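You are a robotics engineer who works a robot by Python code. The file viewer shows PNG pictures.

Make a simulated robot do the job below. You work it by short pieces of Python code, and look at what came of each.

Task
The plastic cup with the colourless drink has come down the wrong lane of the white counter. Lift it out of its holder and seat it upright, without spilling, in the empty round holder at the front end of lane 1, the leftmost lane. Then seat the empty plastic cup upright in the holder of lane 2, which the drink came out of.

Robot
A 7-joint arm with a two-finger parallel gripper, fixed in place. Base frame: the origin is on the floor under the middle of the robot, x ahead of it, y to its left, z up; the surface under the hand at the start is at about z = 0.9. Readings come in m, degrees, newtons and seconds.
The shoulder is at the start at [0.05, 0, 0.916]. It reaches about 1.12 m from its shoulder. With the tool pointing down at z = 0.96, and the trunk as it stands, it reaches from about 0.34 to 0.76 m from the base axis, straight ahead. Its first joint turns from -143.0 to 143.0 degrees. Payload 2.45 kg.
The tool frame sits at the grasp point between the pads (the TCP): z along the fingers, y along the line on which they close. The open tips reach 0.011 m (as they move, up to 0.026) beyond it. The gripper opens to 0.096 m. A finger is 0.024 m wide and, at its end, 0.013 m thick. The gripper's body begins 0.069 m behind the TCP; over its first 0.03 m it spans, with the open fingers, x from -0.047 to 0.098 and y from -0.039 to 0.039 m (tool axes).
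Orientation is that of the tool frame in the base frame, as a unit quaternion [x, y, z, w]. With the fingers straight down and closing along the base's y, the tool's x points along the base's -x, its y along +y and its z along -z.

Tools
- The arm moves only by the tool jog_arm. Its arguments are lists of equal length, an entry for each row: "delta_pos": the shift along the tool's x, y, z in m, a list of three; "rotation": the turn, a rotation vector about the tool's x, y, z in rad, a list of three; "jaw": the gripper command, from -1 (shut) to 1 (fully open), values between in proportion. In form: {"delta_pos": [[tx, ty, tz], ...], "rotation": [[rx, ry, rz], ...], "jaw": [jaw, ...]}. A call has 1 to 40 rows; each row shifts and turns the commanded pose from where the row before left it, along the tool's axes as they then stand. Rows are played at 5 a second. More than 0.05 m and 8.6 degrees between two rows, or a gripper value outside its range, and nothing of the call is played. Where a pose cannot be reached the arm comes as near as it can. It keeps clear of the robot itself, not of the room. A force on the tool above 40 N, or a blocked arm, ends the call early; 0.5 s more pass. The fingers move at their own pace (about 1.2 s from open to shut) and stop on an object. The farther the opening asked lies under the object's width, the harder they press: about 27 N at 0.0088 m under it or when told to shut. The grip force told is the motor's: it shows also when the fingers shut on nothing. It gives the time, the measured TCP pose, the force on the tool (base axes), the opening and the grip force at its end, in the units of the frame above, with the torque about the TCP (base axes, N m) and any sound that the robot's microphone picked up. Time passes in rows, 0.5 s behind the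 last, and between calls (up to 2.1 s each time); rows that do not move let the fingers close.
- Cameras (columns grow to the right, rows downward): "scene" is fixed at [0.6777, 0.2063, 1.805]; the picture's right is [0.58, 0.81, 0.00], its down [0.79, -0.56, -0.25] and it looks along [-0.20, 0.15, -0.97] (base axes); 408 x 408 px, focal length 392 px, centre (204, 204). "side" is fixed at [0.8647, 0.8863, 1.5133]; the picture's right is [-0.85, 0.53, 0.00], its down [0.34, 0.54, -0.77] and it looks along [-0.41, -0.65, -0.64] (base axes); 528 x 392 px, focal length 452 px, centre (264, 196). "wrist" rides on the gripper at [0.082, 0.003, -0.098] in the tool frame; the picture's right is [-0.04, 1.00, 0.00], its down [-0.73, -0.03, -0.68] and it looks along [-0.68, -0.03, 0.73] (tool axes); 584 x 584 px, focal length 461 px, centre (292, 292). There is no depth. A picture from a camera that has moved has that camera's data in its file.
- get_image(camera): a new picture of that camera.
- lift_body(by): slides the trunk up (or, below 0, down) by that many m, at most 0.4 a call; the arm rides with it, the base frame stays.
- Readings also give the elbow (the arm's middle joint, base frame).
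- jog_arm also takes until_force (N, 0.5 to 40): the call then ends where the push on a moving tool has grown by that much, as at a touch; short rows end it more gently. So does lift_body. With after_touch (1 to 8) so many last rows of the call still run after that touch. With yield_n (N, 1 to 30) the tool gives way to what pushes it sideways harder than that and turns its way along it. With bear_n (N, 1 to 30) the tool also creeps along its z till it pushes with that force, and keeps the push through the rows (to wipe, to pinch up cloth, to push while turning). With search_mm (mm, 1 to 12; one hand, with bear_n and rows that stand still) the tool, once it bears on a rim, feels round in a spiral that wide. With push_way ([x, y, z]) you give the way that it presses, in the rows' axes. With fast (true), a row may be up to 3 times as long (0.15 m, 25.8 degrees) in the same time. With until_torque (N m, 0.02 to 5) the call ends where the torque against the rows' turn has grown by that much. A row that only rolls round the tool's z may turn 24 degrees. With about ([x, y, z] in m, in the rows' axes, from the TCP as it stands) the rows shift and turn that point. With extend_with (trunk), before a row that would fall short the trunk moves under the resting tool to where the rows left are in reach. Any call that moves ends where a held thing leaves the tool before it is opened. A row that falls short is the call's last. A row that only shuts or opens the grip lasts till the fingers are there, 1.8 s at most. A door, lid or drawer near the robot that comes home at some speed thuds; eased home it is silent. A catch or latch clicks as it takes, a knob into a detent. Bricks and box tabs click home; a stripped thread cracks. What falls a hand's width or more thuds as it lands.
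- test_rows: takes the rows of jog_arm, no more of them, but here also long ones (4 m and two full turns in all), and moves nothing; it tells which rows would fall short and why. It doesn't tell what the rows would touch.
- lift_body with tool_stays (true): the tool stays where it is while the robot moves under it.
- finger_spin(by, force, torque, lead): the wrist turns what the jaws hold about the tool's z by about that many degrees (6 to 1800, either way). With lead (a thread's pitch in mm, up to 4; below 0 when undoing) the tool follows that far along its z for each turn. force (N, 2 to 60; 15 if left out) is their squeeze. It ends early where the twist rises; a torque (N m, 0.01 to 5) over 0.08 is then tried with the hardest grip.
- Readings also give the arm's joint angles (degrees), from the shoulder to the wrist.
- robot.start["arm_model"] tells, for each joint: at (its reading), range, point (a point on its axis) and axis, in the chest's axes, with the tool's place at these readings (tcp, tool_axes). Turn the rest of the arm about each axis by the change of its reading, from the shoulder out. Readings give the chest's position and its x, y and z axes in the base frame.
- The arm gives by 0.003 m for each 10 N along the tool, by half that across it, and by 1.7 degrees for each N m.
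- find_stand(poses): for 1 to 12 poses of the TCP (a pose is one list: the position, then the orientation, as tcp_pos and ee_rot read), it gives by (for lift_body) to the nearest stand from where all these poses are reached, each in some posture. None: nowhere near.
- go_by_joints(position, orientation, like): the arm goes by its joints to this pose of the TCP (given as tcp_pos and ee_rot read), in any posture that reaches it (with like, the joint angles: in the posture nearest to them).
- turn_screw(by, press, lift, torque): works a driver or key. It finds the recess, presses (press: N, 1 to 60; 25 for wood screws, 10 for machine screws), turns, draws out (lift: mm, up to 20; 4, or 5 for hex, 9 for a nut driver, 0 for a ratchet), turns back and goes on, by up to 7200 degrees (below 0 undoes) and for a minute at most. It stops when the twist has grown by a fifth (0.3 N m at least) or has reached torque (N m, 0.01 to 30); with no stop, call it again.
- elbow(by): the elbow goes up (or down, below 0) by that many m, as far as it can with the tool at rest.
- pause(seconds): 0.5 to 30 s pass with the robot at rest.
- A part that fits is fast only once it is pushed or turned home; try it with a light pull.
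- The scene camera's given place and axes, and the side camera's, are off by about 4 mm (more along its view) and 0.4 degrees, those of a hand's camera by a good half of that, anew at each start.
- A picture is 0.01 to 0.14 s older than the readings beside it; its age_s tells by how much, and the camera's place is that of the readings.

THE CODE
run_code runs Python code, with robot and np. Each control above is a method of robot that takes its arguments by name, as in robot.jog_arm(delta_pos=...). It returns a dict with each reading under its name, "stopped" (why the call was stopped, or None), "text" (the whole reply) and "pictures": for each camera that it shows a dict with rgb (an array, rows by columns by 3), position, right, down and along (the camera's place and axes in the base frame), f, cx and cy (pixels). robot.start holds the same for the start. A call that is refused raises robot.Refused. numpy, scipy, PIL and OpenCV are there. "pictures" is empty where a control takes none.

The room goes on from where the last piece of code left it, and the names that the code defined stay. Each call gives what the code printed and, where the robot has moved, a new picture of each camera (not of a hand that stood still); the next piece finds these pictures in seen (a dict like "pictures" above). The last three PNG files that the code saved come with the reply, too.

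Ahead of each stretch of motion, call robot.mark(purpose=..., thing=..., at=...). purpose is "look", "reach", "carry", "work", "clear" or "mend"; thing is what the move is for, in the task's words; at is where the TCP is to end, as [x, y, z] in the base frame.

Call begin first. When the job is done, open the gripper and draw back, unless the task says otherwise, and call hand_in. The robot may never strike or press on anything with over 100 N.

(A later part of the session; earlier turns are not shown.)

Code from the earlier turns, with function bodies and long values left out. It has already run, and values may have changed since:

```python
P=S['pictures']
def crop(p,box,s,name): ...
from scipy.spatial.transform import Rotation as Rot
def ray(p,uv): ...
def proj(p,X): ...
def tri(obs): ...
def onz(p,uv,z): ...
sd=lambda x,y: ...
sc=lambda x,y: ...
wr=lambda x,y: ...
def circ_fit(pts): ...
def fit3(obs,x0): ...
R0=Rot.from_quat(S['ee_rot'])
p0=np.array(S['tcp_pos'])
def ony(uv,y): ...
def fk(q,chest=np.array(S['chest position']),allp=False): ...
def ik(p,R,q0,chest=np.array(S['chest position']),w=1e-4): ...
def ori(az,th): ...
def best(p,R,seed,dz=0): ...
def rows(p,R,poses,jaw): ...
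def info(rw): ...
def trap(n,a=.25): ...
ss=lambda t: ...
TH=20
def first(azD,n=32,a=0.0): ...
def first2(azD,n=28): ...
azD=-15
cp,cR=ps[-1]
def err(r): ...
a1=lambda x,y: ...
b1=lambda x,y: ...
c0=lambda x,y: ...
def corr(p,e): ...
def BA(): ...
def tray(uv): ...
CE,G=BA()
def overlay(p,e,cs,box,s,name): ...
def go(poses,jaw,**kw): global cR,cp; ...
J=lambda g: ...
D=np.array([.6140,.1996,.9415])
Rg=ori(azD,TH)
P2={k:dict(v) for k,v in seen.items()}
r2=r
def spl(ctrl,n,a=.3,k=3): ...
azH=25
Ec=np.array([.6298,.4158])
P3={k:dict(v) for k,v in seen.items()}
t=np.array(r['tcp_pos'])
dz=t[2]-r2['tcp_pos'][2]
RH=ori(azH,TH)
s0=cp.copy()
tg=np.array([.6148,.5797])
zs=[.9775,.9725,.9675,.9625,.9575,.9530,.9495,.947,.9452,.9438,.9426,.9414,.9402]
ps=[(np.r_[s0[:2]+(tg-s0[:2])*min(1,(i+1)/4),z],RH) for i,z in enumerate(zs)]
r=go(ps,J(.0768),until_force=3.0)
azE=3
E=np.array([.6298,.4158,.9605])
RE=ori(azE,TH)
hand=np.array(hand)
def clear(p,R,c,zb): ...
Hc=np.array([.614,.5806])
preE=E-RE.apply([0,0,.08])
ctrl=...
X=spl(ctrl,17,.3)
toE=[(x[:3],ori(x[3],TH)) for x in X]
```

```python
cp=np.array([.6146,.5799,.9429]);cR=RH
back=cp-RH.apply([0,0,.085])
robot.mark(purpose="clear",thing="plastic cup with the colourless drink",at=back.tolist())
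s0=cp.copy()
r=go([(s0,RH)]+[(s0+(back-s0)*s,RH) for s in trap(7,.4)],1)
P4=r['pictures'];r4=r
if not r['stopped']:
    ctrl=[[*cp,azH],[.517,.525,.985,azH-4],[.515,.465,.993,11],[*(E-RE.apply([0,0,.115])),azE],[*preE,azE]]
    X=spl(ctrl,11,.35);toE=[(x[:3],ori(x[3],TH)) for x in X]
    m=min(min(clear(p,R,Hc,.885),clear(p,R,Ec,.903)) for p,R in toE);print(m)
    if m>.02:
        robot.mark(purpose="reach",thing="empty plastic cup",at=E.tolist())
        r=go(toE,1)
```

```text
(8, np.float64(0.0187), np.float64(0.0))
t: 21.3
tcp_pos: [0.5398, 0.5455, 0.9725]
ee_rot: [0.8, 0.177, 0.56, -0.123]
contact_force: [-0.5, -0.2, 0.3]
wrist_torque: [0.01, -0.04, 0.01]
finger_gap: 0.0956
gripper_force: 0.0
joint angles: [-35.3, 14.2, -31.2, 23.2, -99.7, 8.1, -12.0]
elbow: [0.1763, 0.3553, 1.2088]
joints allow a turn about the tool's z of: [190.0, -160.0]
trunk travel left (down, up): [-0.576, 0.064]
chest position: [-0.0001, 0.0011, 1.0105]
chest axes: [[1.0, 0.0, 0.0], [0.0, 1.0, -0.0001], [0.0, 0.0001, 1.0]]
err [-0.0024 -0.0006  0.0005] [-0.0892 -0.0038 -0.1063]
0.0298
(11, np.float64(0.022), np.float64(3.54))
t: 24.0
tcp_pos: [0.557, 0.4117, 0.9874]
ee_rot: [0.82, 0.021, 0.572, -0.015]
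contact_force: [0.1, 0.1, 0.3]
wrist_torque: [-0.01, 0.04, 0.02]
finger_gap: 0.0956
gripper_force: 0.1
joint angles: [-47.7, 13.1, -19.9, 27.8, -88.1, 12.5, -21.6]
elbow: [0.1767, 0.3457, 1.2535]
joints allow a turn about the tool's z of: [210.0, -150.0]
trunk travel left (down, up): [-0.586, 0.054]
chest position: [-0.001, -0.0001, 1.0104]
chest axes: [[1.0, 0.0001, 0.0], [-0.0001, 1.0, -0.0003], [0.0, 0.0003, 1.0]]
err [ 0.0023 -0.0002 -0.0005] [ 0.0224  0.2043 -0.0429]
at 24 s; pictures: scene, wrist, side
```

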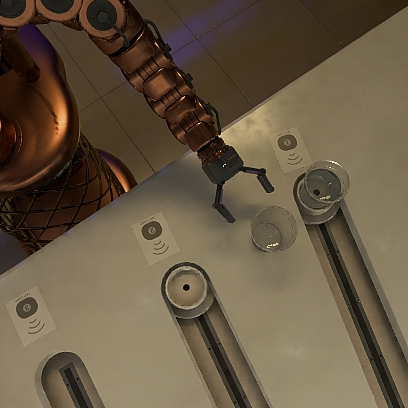

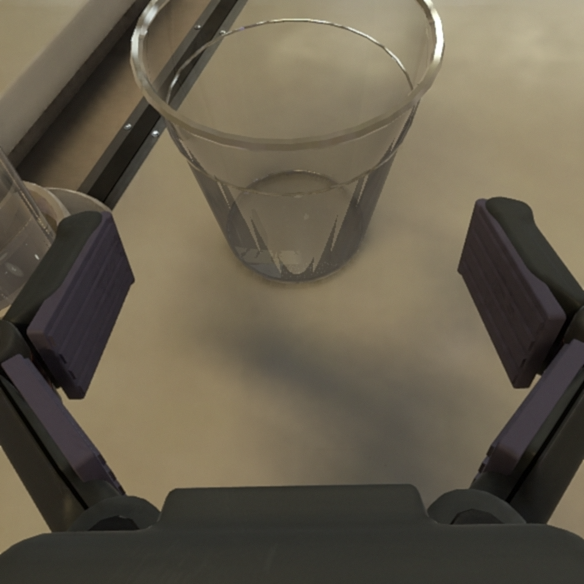

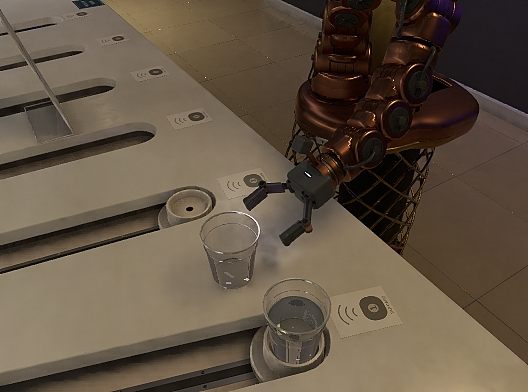

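```python
P5={k:dict(v) for k,v in seen.items()};r5=r
overlay(P5['wrist'],CE[2],[(*Ec,1.0048,.0474),(*Ec,.9797,.0447),(*Ec,.9033,.0345)],(110,0,460,320),3,'a.png')
overlay(P5['side'],CE[1],[(.6142,.580,.9866,.0474),(.6142,.5789,.9002,.0469),(.6142,.580,.9507,.0421)],(235,250,365,392),6,'b.png')
overlay(P5['side'],CE[1],[G['h2o'],(.6141,.2,.8855,.006)],(150,170,230,240),10,'c.png')
print(P5['wrist']['position'], np.array(r['tcp_pos'])+Rot.from_quat(r['ee_rot']).apply(R0.inv().apply(P['wrist']['position']-p0)))
```

```text
[0.4904 0.4045 1.0999] [0.4944 0.4059 1.099 ]
at 24 s; pictures: a.png, b.png, c.png
```

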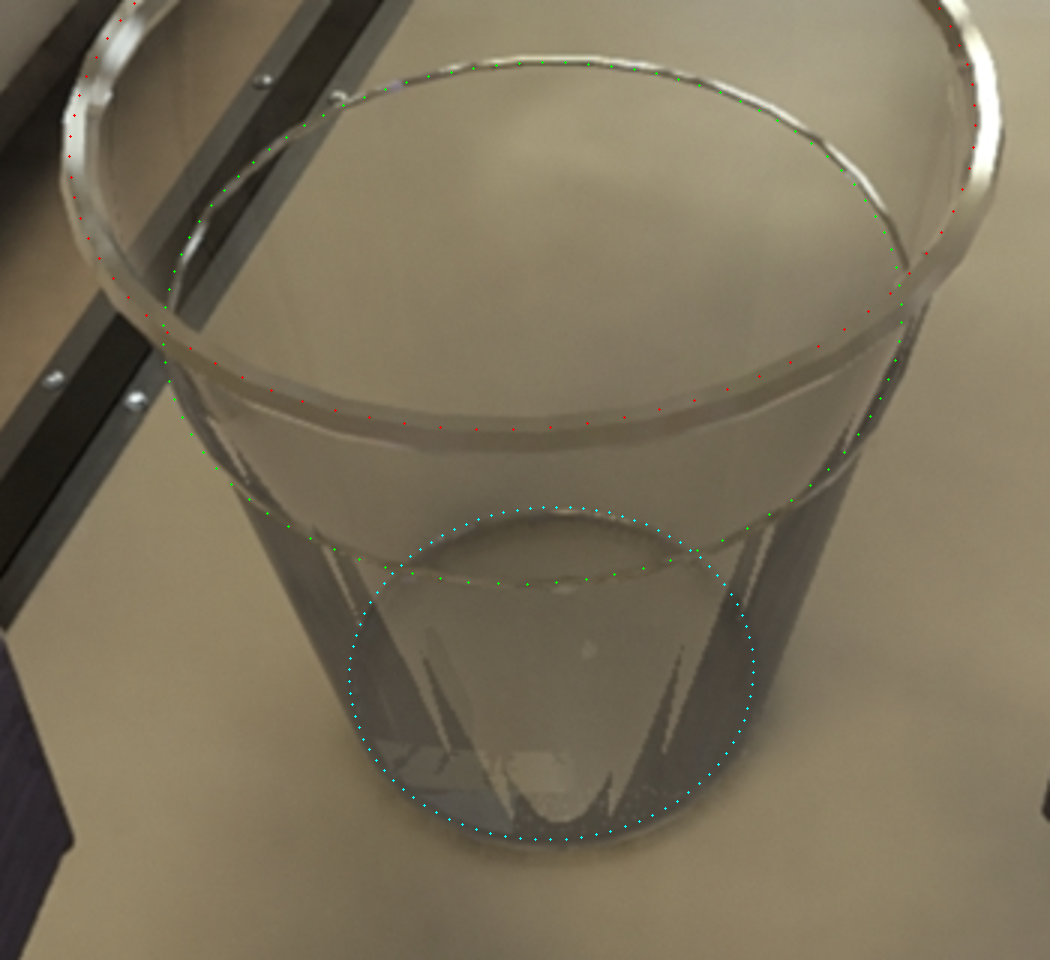

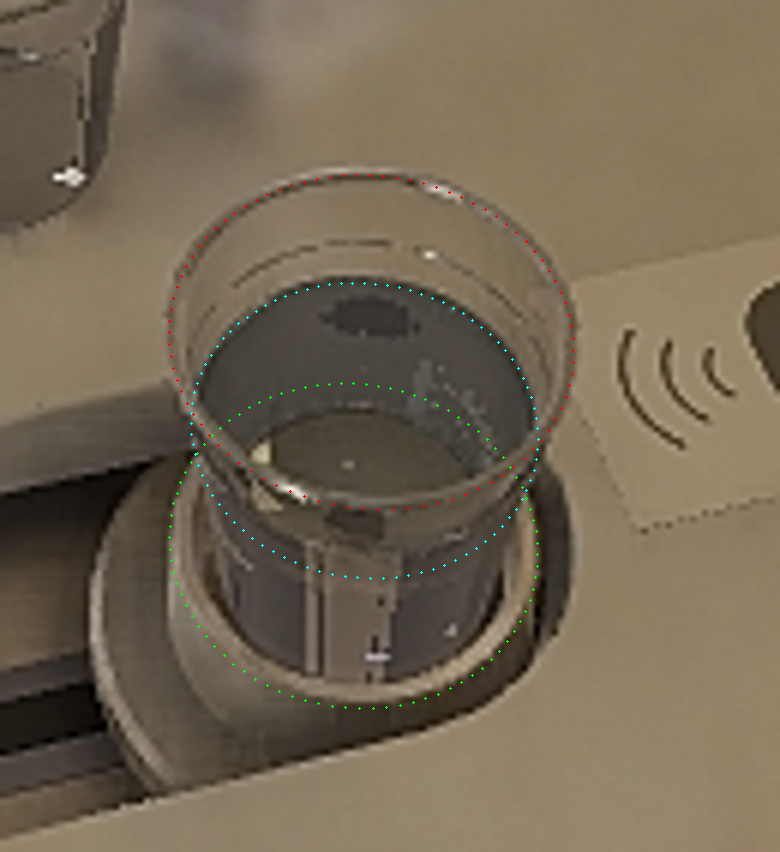

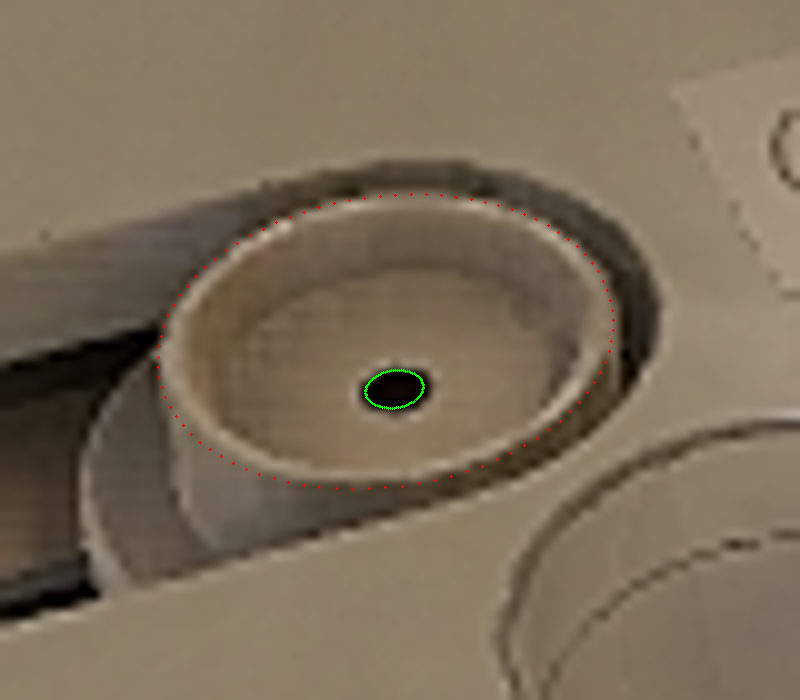

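```python
E=np.array([.6295,.4157,.9605]);s0=cp.copy()
r=go([(s0+(E-s0)*s,RE) for s in trap(9,.45)],1)
if not r['stopped'] and np.linalg.norm(np.array(r['tcp_pos'])-E)<.0035 and np.linalg.norm(r['contact_force'])<3:
    r=go([(E,RE)],J(.079))
```

```text
(9, np.float64(0.0147), np.float64(0.0))
t: 26.2
tcp_pos: [0.632, 0.4152, 0.9613]
ee_rot: [0.82, 0.021, 0.572, -0.014]
contact_force: [-0.3, -0.3, -0.1]
wrist_torque: [-0.01, 0.0, -0.03]
finger_gap: 0.0956
gripper_force: 0.1
joint angles: [-37.5, 15.9, -18.9, 24.4, -94.1, 13.1, -25.1]
elbow: [0.2566, 0.3416, 1.2243]
joints allow a turn about the tool's z of: [210.0, -140.0]
trunk travel left (down, up): [-0.586, 0.054]
chest position: [-0.0009, -0.0001, 1.0104]
chest axes: [[1.0, -0.0001, 0.0], [0.0001, 1.0, -0.0003], [0.0, 0.0003, 1.0]]
err [ 0.0025 -0.0005  0.0008] [-0.0714  0.2019 -0.1086]
(1, np.float64(0.0), np.float64(0.0))
t: 26.9
tcp_pos: [0.6318, 0.4155, 0.9615]
ee_rot: [0.82, 0.02, 0.572, -0.013]
contact_force: [-0.4, -0.6, 1.2]
mean force: [-0.29, -0.08, 0.38]
wrist_torque: [-0.01, -0.01, 0.02]
finger_gap: 0.0816
gripper_force: 7.6
joint angles: [-37.5, 15.9, -18.9, 24.4, -94.0, 13.1, -25.2]
elbow: [0.2566, 0.3416, 1.2243]
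joints allow a turn about the tool's z of: [210.0, -140.0]
trunk travel left (down, up): [-0.586, 0.054]
chest position: [-0.0009, -0.0002, 1.0104]
chest axes: [[1.0, 0.0, 0.0001], [0.0, 1.0, -0.0002], [-0.0001, 0.0002, 1.0]]
err [ 0.0023 -0.0002  0.001 ] [-0.0996  0.2012 -0.2681]
at 27 s; pictures: scene, wrist, side
```

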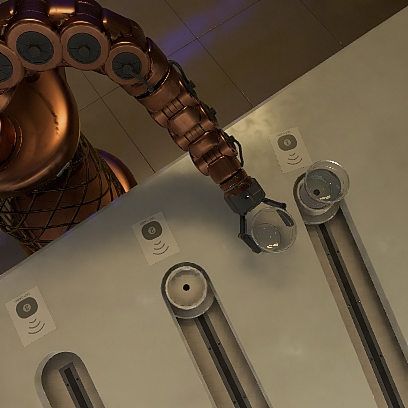

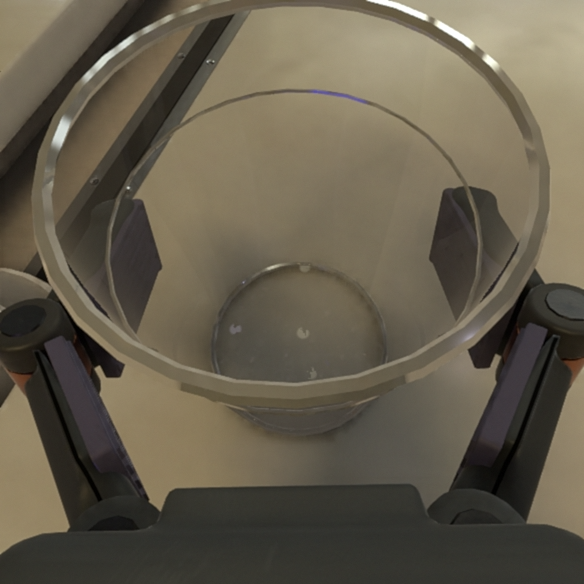

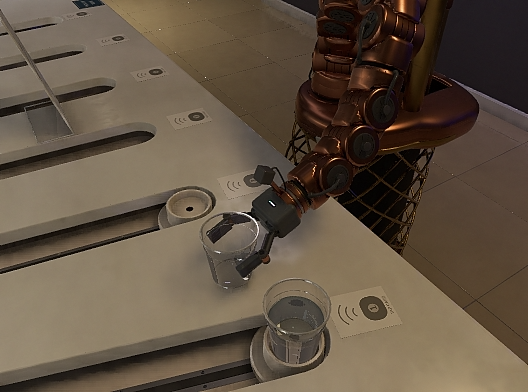

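```python
def tcp_of(w):
    Rc=np.c_[w['right'],w['down'],w['along']];w0=P['wrist'];Rc0=np.c_[w0['right'],w0['down'],w0['along']]
    return w['position']+Rc@Rc0.T@(p0-w0['position'])
print(tcp_of(seen['wrist']),tcp_of(P2['wrist']),tcp_of(P3['wrist']))
H2=np.array([.6141,.2000,.9430])
robot.mark(purpose="carry",thing="empty plastic cup",at=H2.tolist())
ctrl=[[*E,azE],[*(E+[0,0,.03]),azE],[.627,.38,1.005,0],[.616,.235,1.005,-12],[H2[0],H2[1],1.0,azD],[H2[0],H2[1],.976,azD]]
X=spl(ctrl,16,.35)
r=go([(x[:3],ori(x[3],TH)) for x in X],J(.079))
```

```text
[0.6304 0.415  0.9604] [0.6138 0.1977 0.9432] [0.6127 0.5773 0.9805]
(16, np.float64(0.0231), np.float64(1.92))
t: 30.4
tcp_pos: [0.6129, 0.1981, 0.9762]
ee_rot: [0.813, -0.107, 0.566, 0.077]
contact_force: [0.3, -0.3, -0.1]
wrist_torque: [0.01, -0.02, -0.03]
finger_gap: 0.0811
gripper_force: 6.7
joint angles: [-35.1, 12.1, -20.4, 31.8, -97.9, 12.3, -3.6]
elbow: [0.2486, 0.2869, 1.2462]
joints allow a turn about the tool's z of: [220.0, -170.0]
trunk travel left (down, up): [-0.586, 0.054]
chest position: [0.0004, 0.0006, 1.0124]
chest axes: [[1.0, 0.0, -0.0001], [0.0, 1.0, -0.0003], [0.0001, 0.0003, 1.0]]
err [-0.0012 -0.0019  0.0002] [-0.1534  0.3299 -0.1589]
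at 30 s; pictures: scene, wrist, side
```

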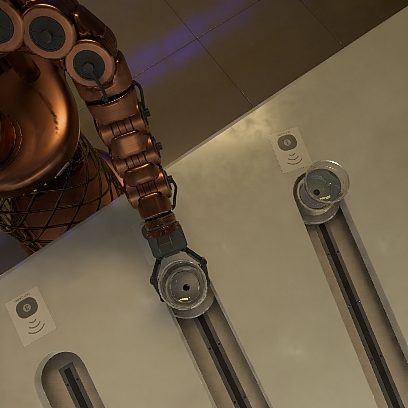

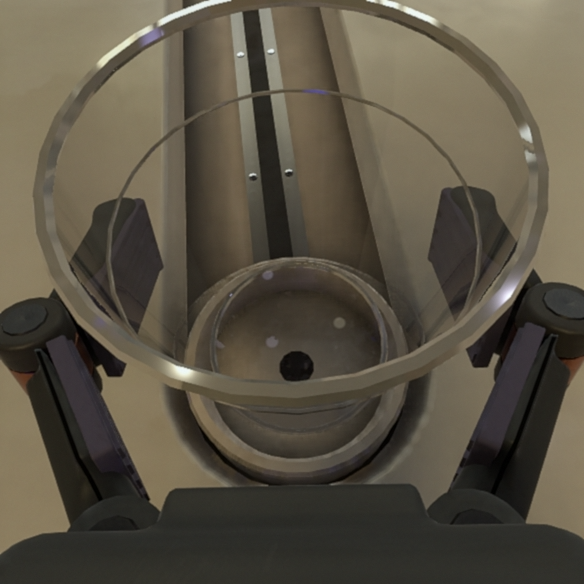

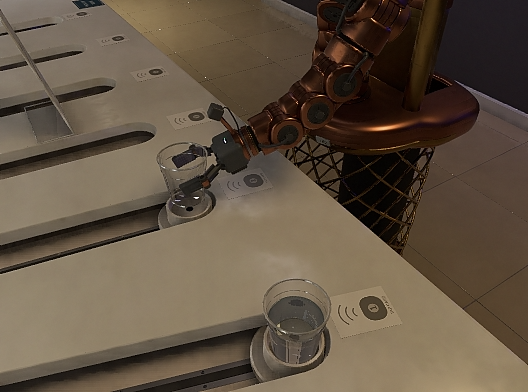

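```python
t=tcp_of(seen['wrist']);print(t)
overlay(seen['wrist'],CE[2],[(t[0],t[1],t[2]-.0575,.0345),G['h2o'],(.6141,.2,.8855,.0068)],(160,230,440,490),4,'a.png')
```

```text
[0.6119 0.1981 0.9756]
at 30 s; pictures: a.png
```

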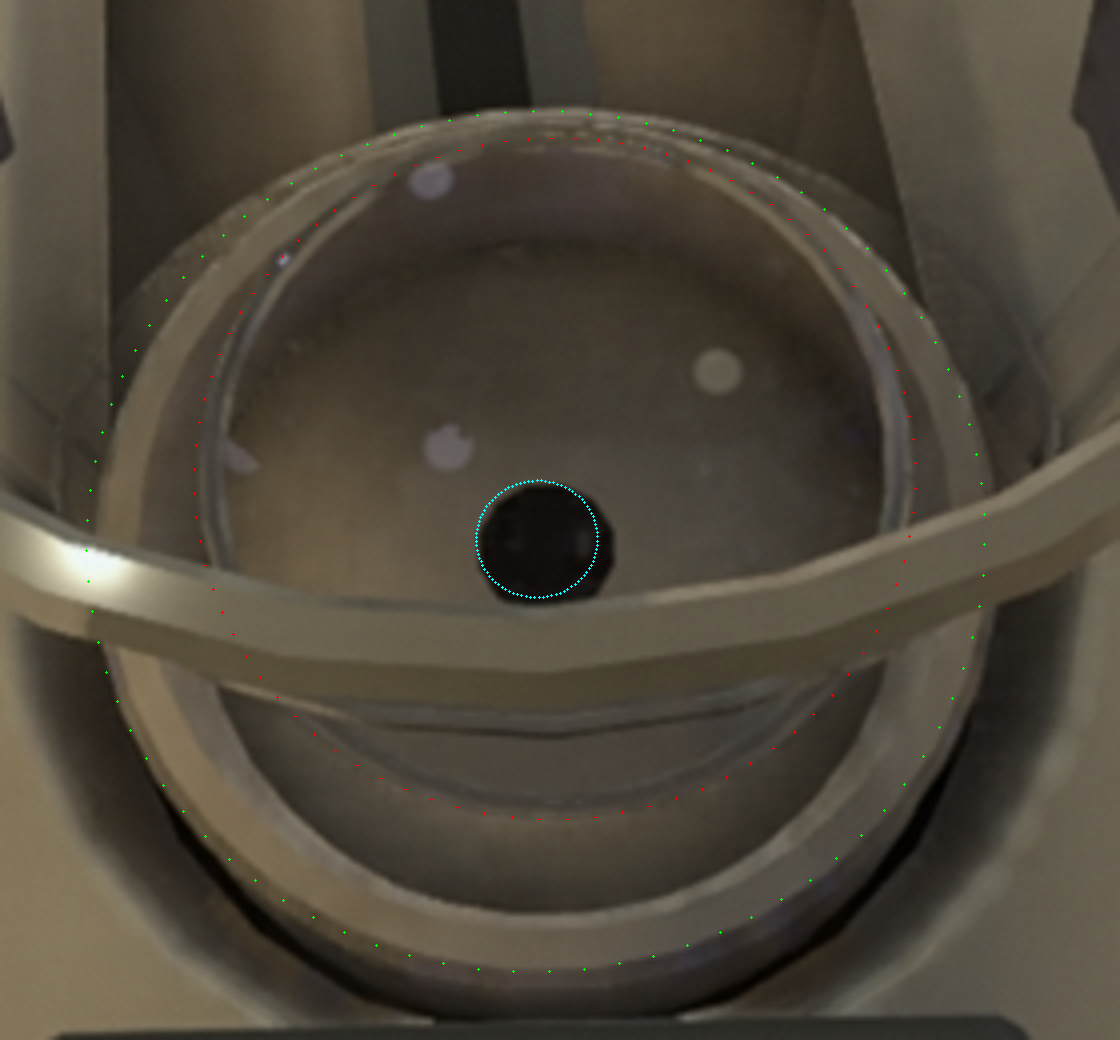

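```python
s0=cp.copy();tg=s0[:2]+[.001,.0007]
zs=[.972,.967,.962,.957,.9525,.949,.9465,.9448,.9434,.9422,.941,.9398]
ps=[(np.r_[s0[:2]+(tg-s0[:2])*min(1,(i+1)/3),z],Rg) for i,z in enumerate(zs)]
r=go(ps,J(.079),until_force=2.5)
```

```text
(12, np.float64(0.005), np.float64(0.0))
t: 33.4
tcp_pos: [0.6152, 0.2, 0.9425]
ee_rot: [0.814, -0.106, 0.566, 0.077]
contact_force: [-0.3, 0.0, -1.1]
wrist_torque: [-0.02, 0.0, -0.02]
finger_gap: 0.0811
gripper_force: 5.9
joint angles: [-34.5, 13.8, -21.3, 31.5, -98.8, 13.1, 0.9]
elbow: [0.2541, 0.2996, 1.2125]
joints allow a turn about the tool's z of: [220.0, -170.0]
trunk travel left (down, up): [-0.587, 0.053]
chest position: [0.0003, 0.0005, 1.0123]
chest axes: [[1.0, 0.0, 0.0], [0.0, 1.0, -0.0002], [0.0, 0.0002, 1.0]]
stopped in row 12: the force on the tool changed by as much as was asked; the commanded pose now lies on the row's line, as far along as the tool got
err [ 0.0001 -0.0007  0.0027] [-0.2099  0.4034 -0.0535]
at 33 s; pictures: scene, wrist, side
```

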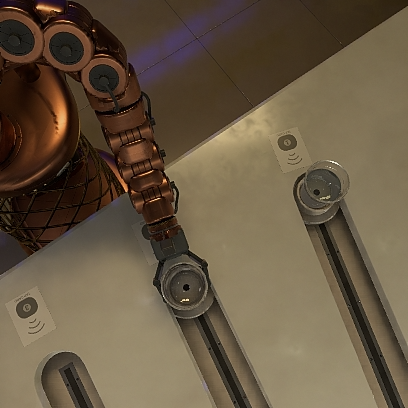

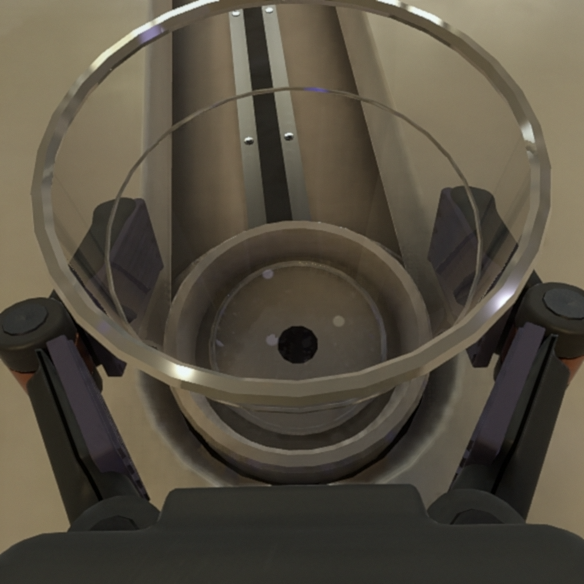

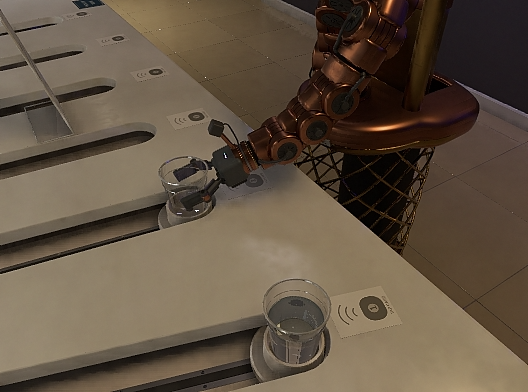

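```python
cR=Rg;s0=cp.copy()
end=s0-Rg.apply([0,0,.105])+[0,0,.075]
X=spl([[*s0,TH],[*(s0-Rg.apply([0,0,.04])),TH],[*(s0-Rg.apply([0,0,.07])),TH],[*(s0-Rg.apply([0,0,.10])+[0,0,.015]),TH+2],[*end,TH+8]],11,.35)
ps=[(s0,Rg)]+[(x[:3],ori(azD,x[3])) for x in X]
print([float(clear(p,R,s0[:2],.885)) for p,R in ps])
tx=robot.test_rows(**rows(cp,cR,ps,1))['text'];print(tx)
if 'every row' in tx:
    robot.mark(purpose="clear",thing="empty plastic cup",at=end.tolist())
    r=go(ps,1)
```

```text
[0.0053, 0.0054, 0.0057, 0.0054, 0.0124, 0.0229, 0.0336, 0.0467, 0.0577, 0.0678, 0.0742, 0.0756]
every row is in reach
(12, np.float64(0.0216), np.float64(1.96))
t: 36.7
tcp_pos: [0.5196, 0.225, 1.052]
ee_rot: [0.851, -0.11, 0.509, 0.068]
contact_force: [-0.4, -0.3, 0.4]
wrist_torque: [-0.01, -0.04, 0.0]
finger_gap: 0.0956
gripper_force: 0.0
joint angles: [-49.9, 5.8, -10.1, 33.4, -82.0, 13.2, -33.7]
elbow: [0.1757, 0.2429, 1.3561]
joints allow a turn about the tool's z of: [140.0, -140.0]
trunk travel left (down, up): [-0.587, 0.053]
chest position: [0.0003, 0.0004, 1.0127]
chest axes: [[1.0, 0.0, 0.0], [0.0, 1.0, -0.0001], [0.0, 0.0001, 1.0]]
err [-0.0003 -0.0005 -0.0014] [-0.1556  0.2516  0.1404]
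at 37 s; pictures: scene, wrist, side
```

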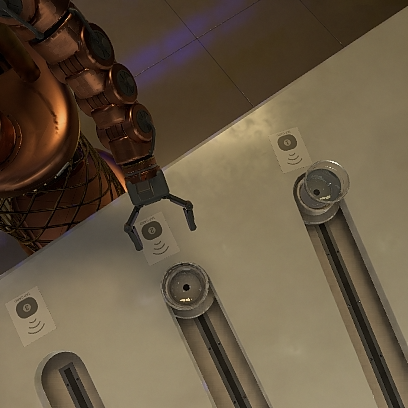

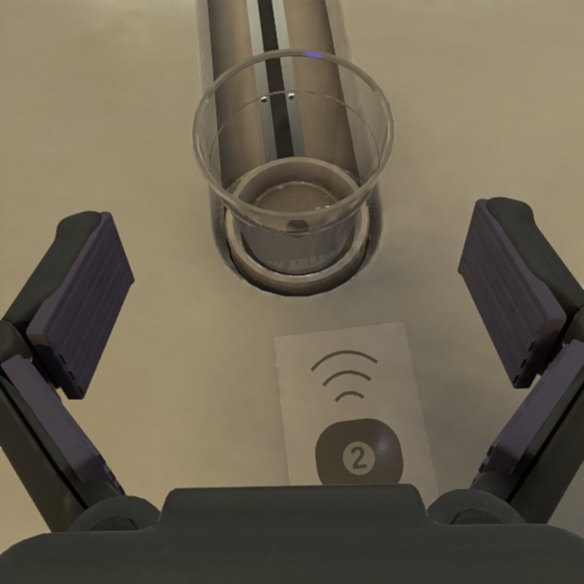

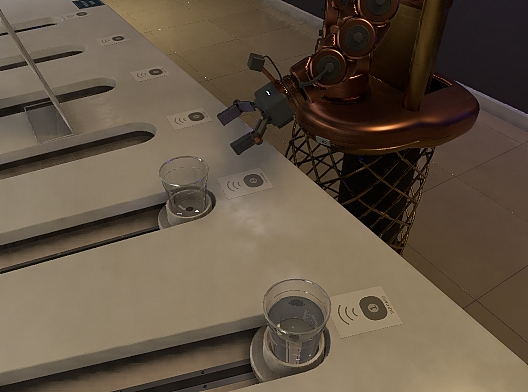

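```python
overlay(seen['side'],CE[1],[(.6141,.2,.9866,.0474),(.6142,.5789,.9866,.0474),(.6142,.5789,.9507,.0421)],(140,140,410,392),4,'a.png')
overlay(seen['wrist'],CE[2],[(.6141,.2,.9866,.0474),G['h2o']],(170,30,420,310),3,'b.png')
```

```text
at 37 s; pictures: a.png, b.png
```

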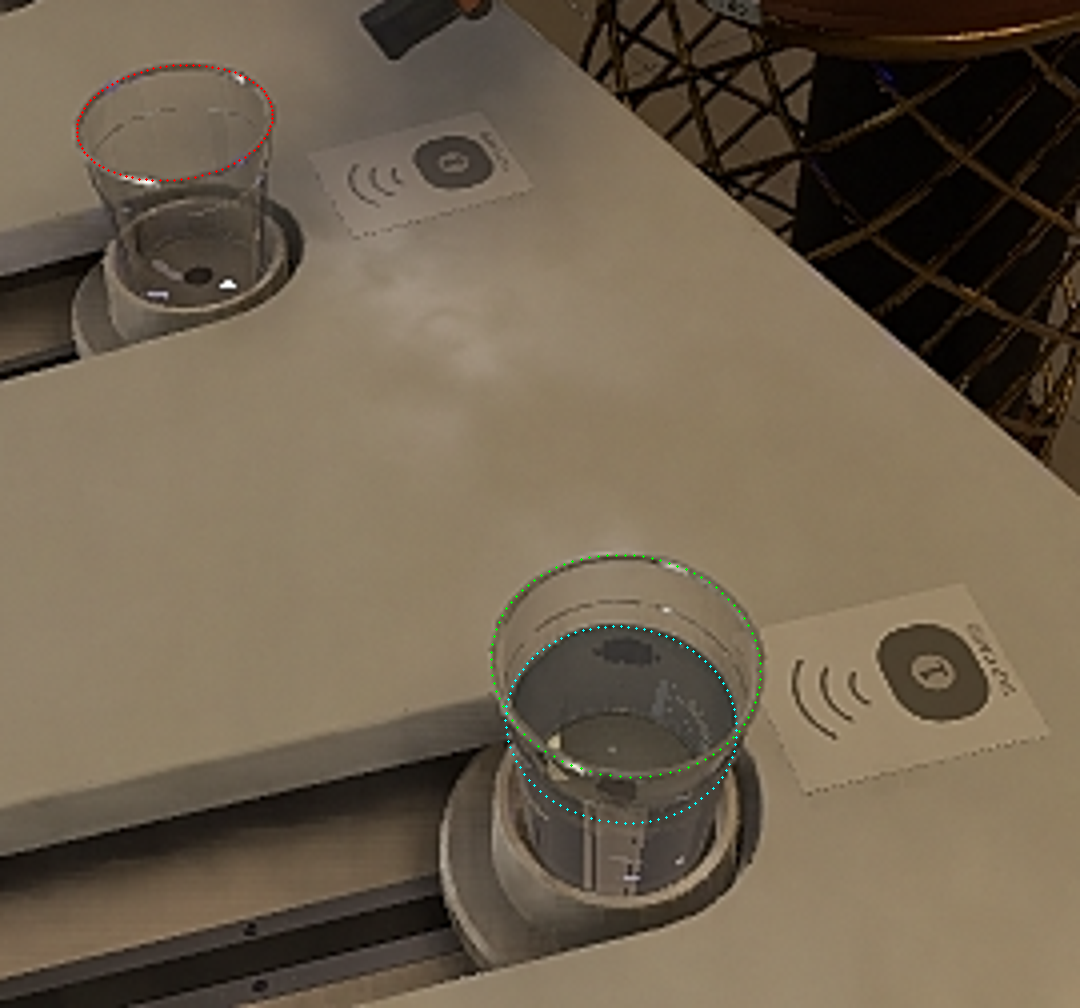

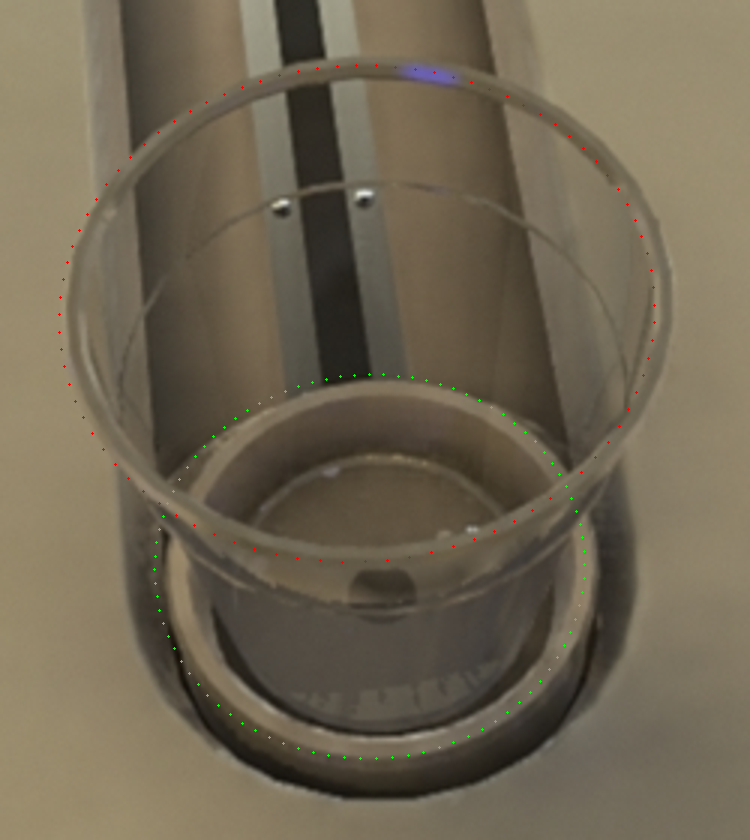

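Request:
hand_in()

```text
Handed in.
```

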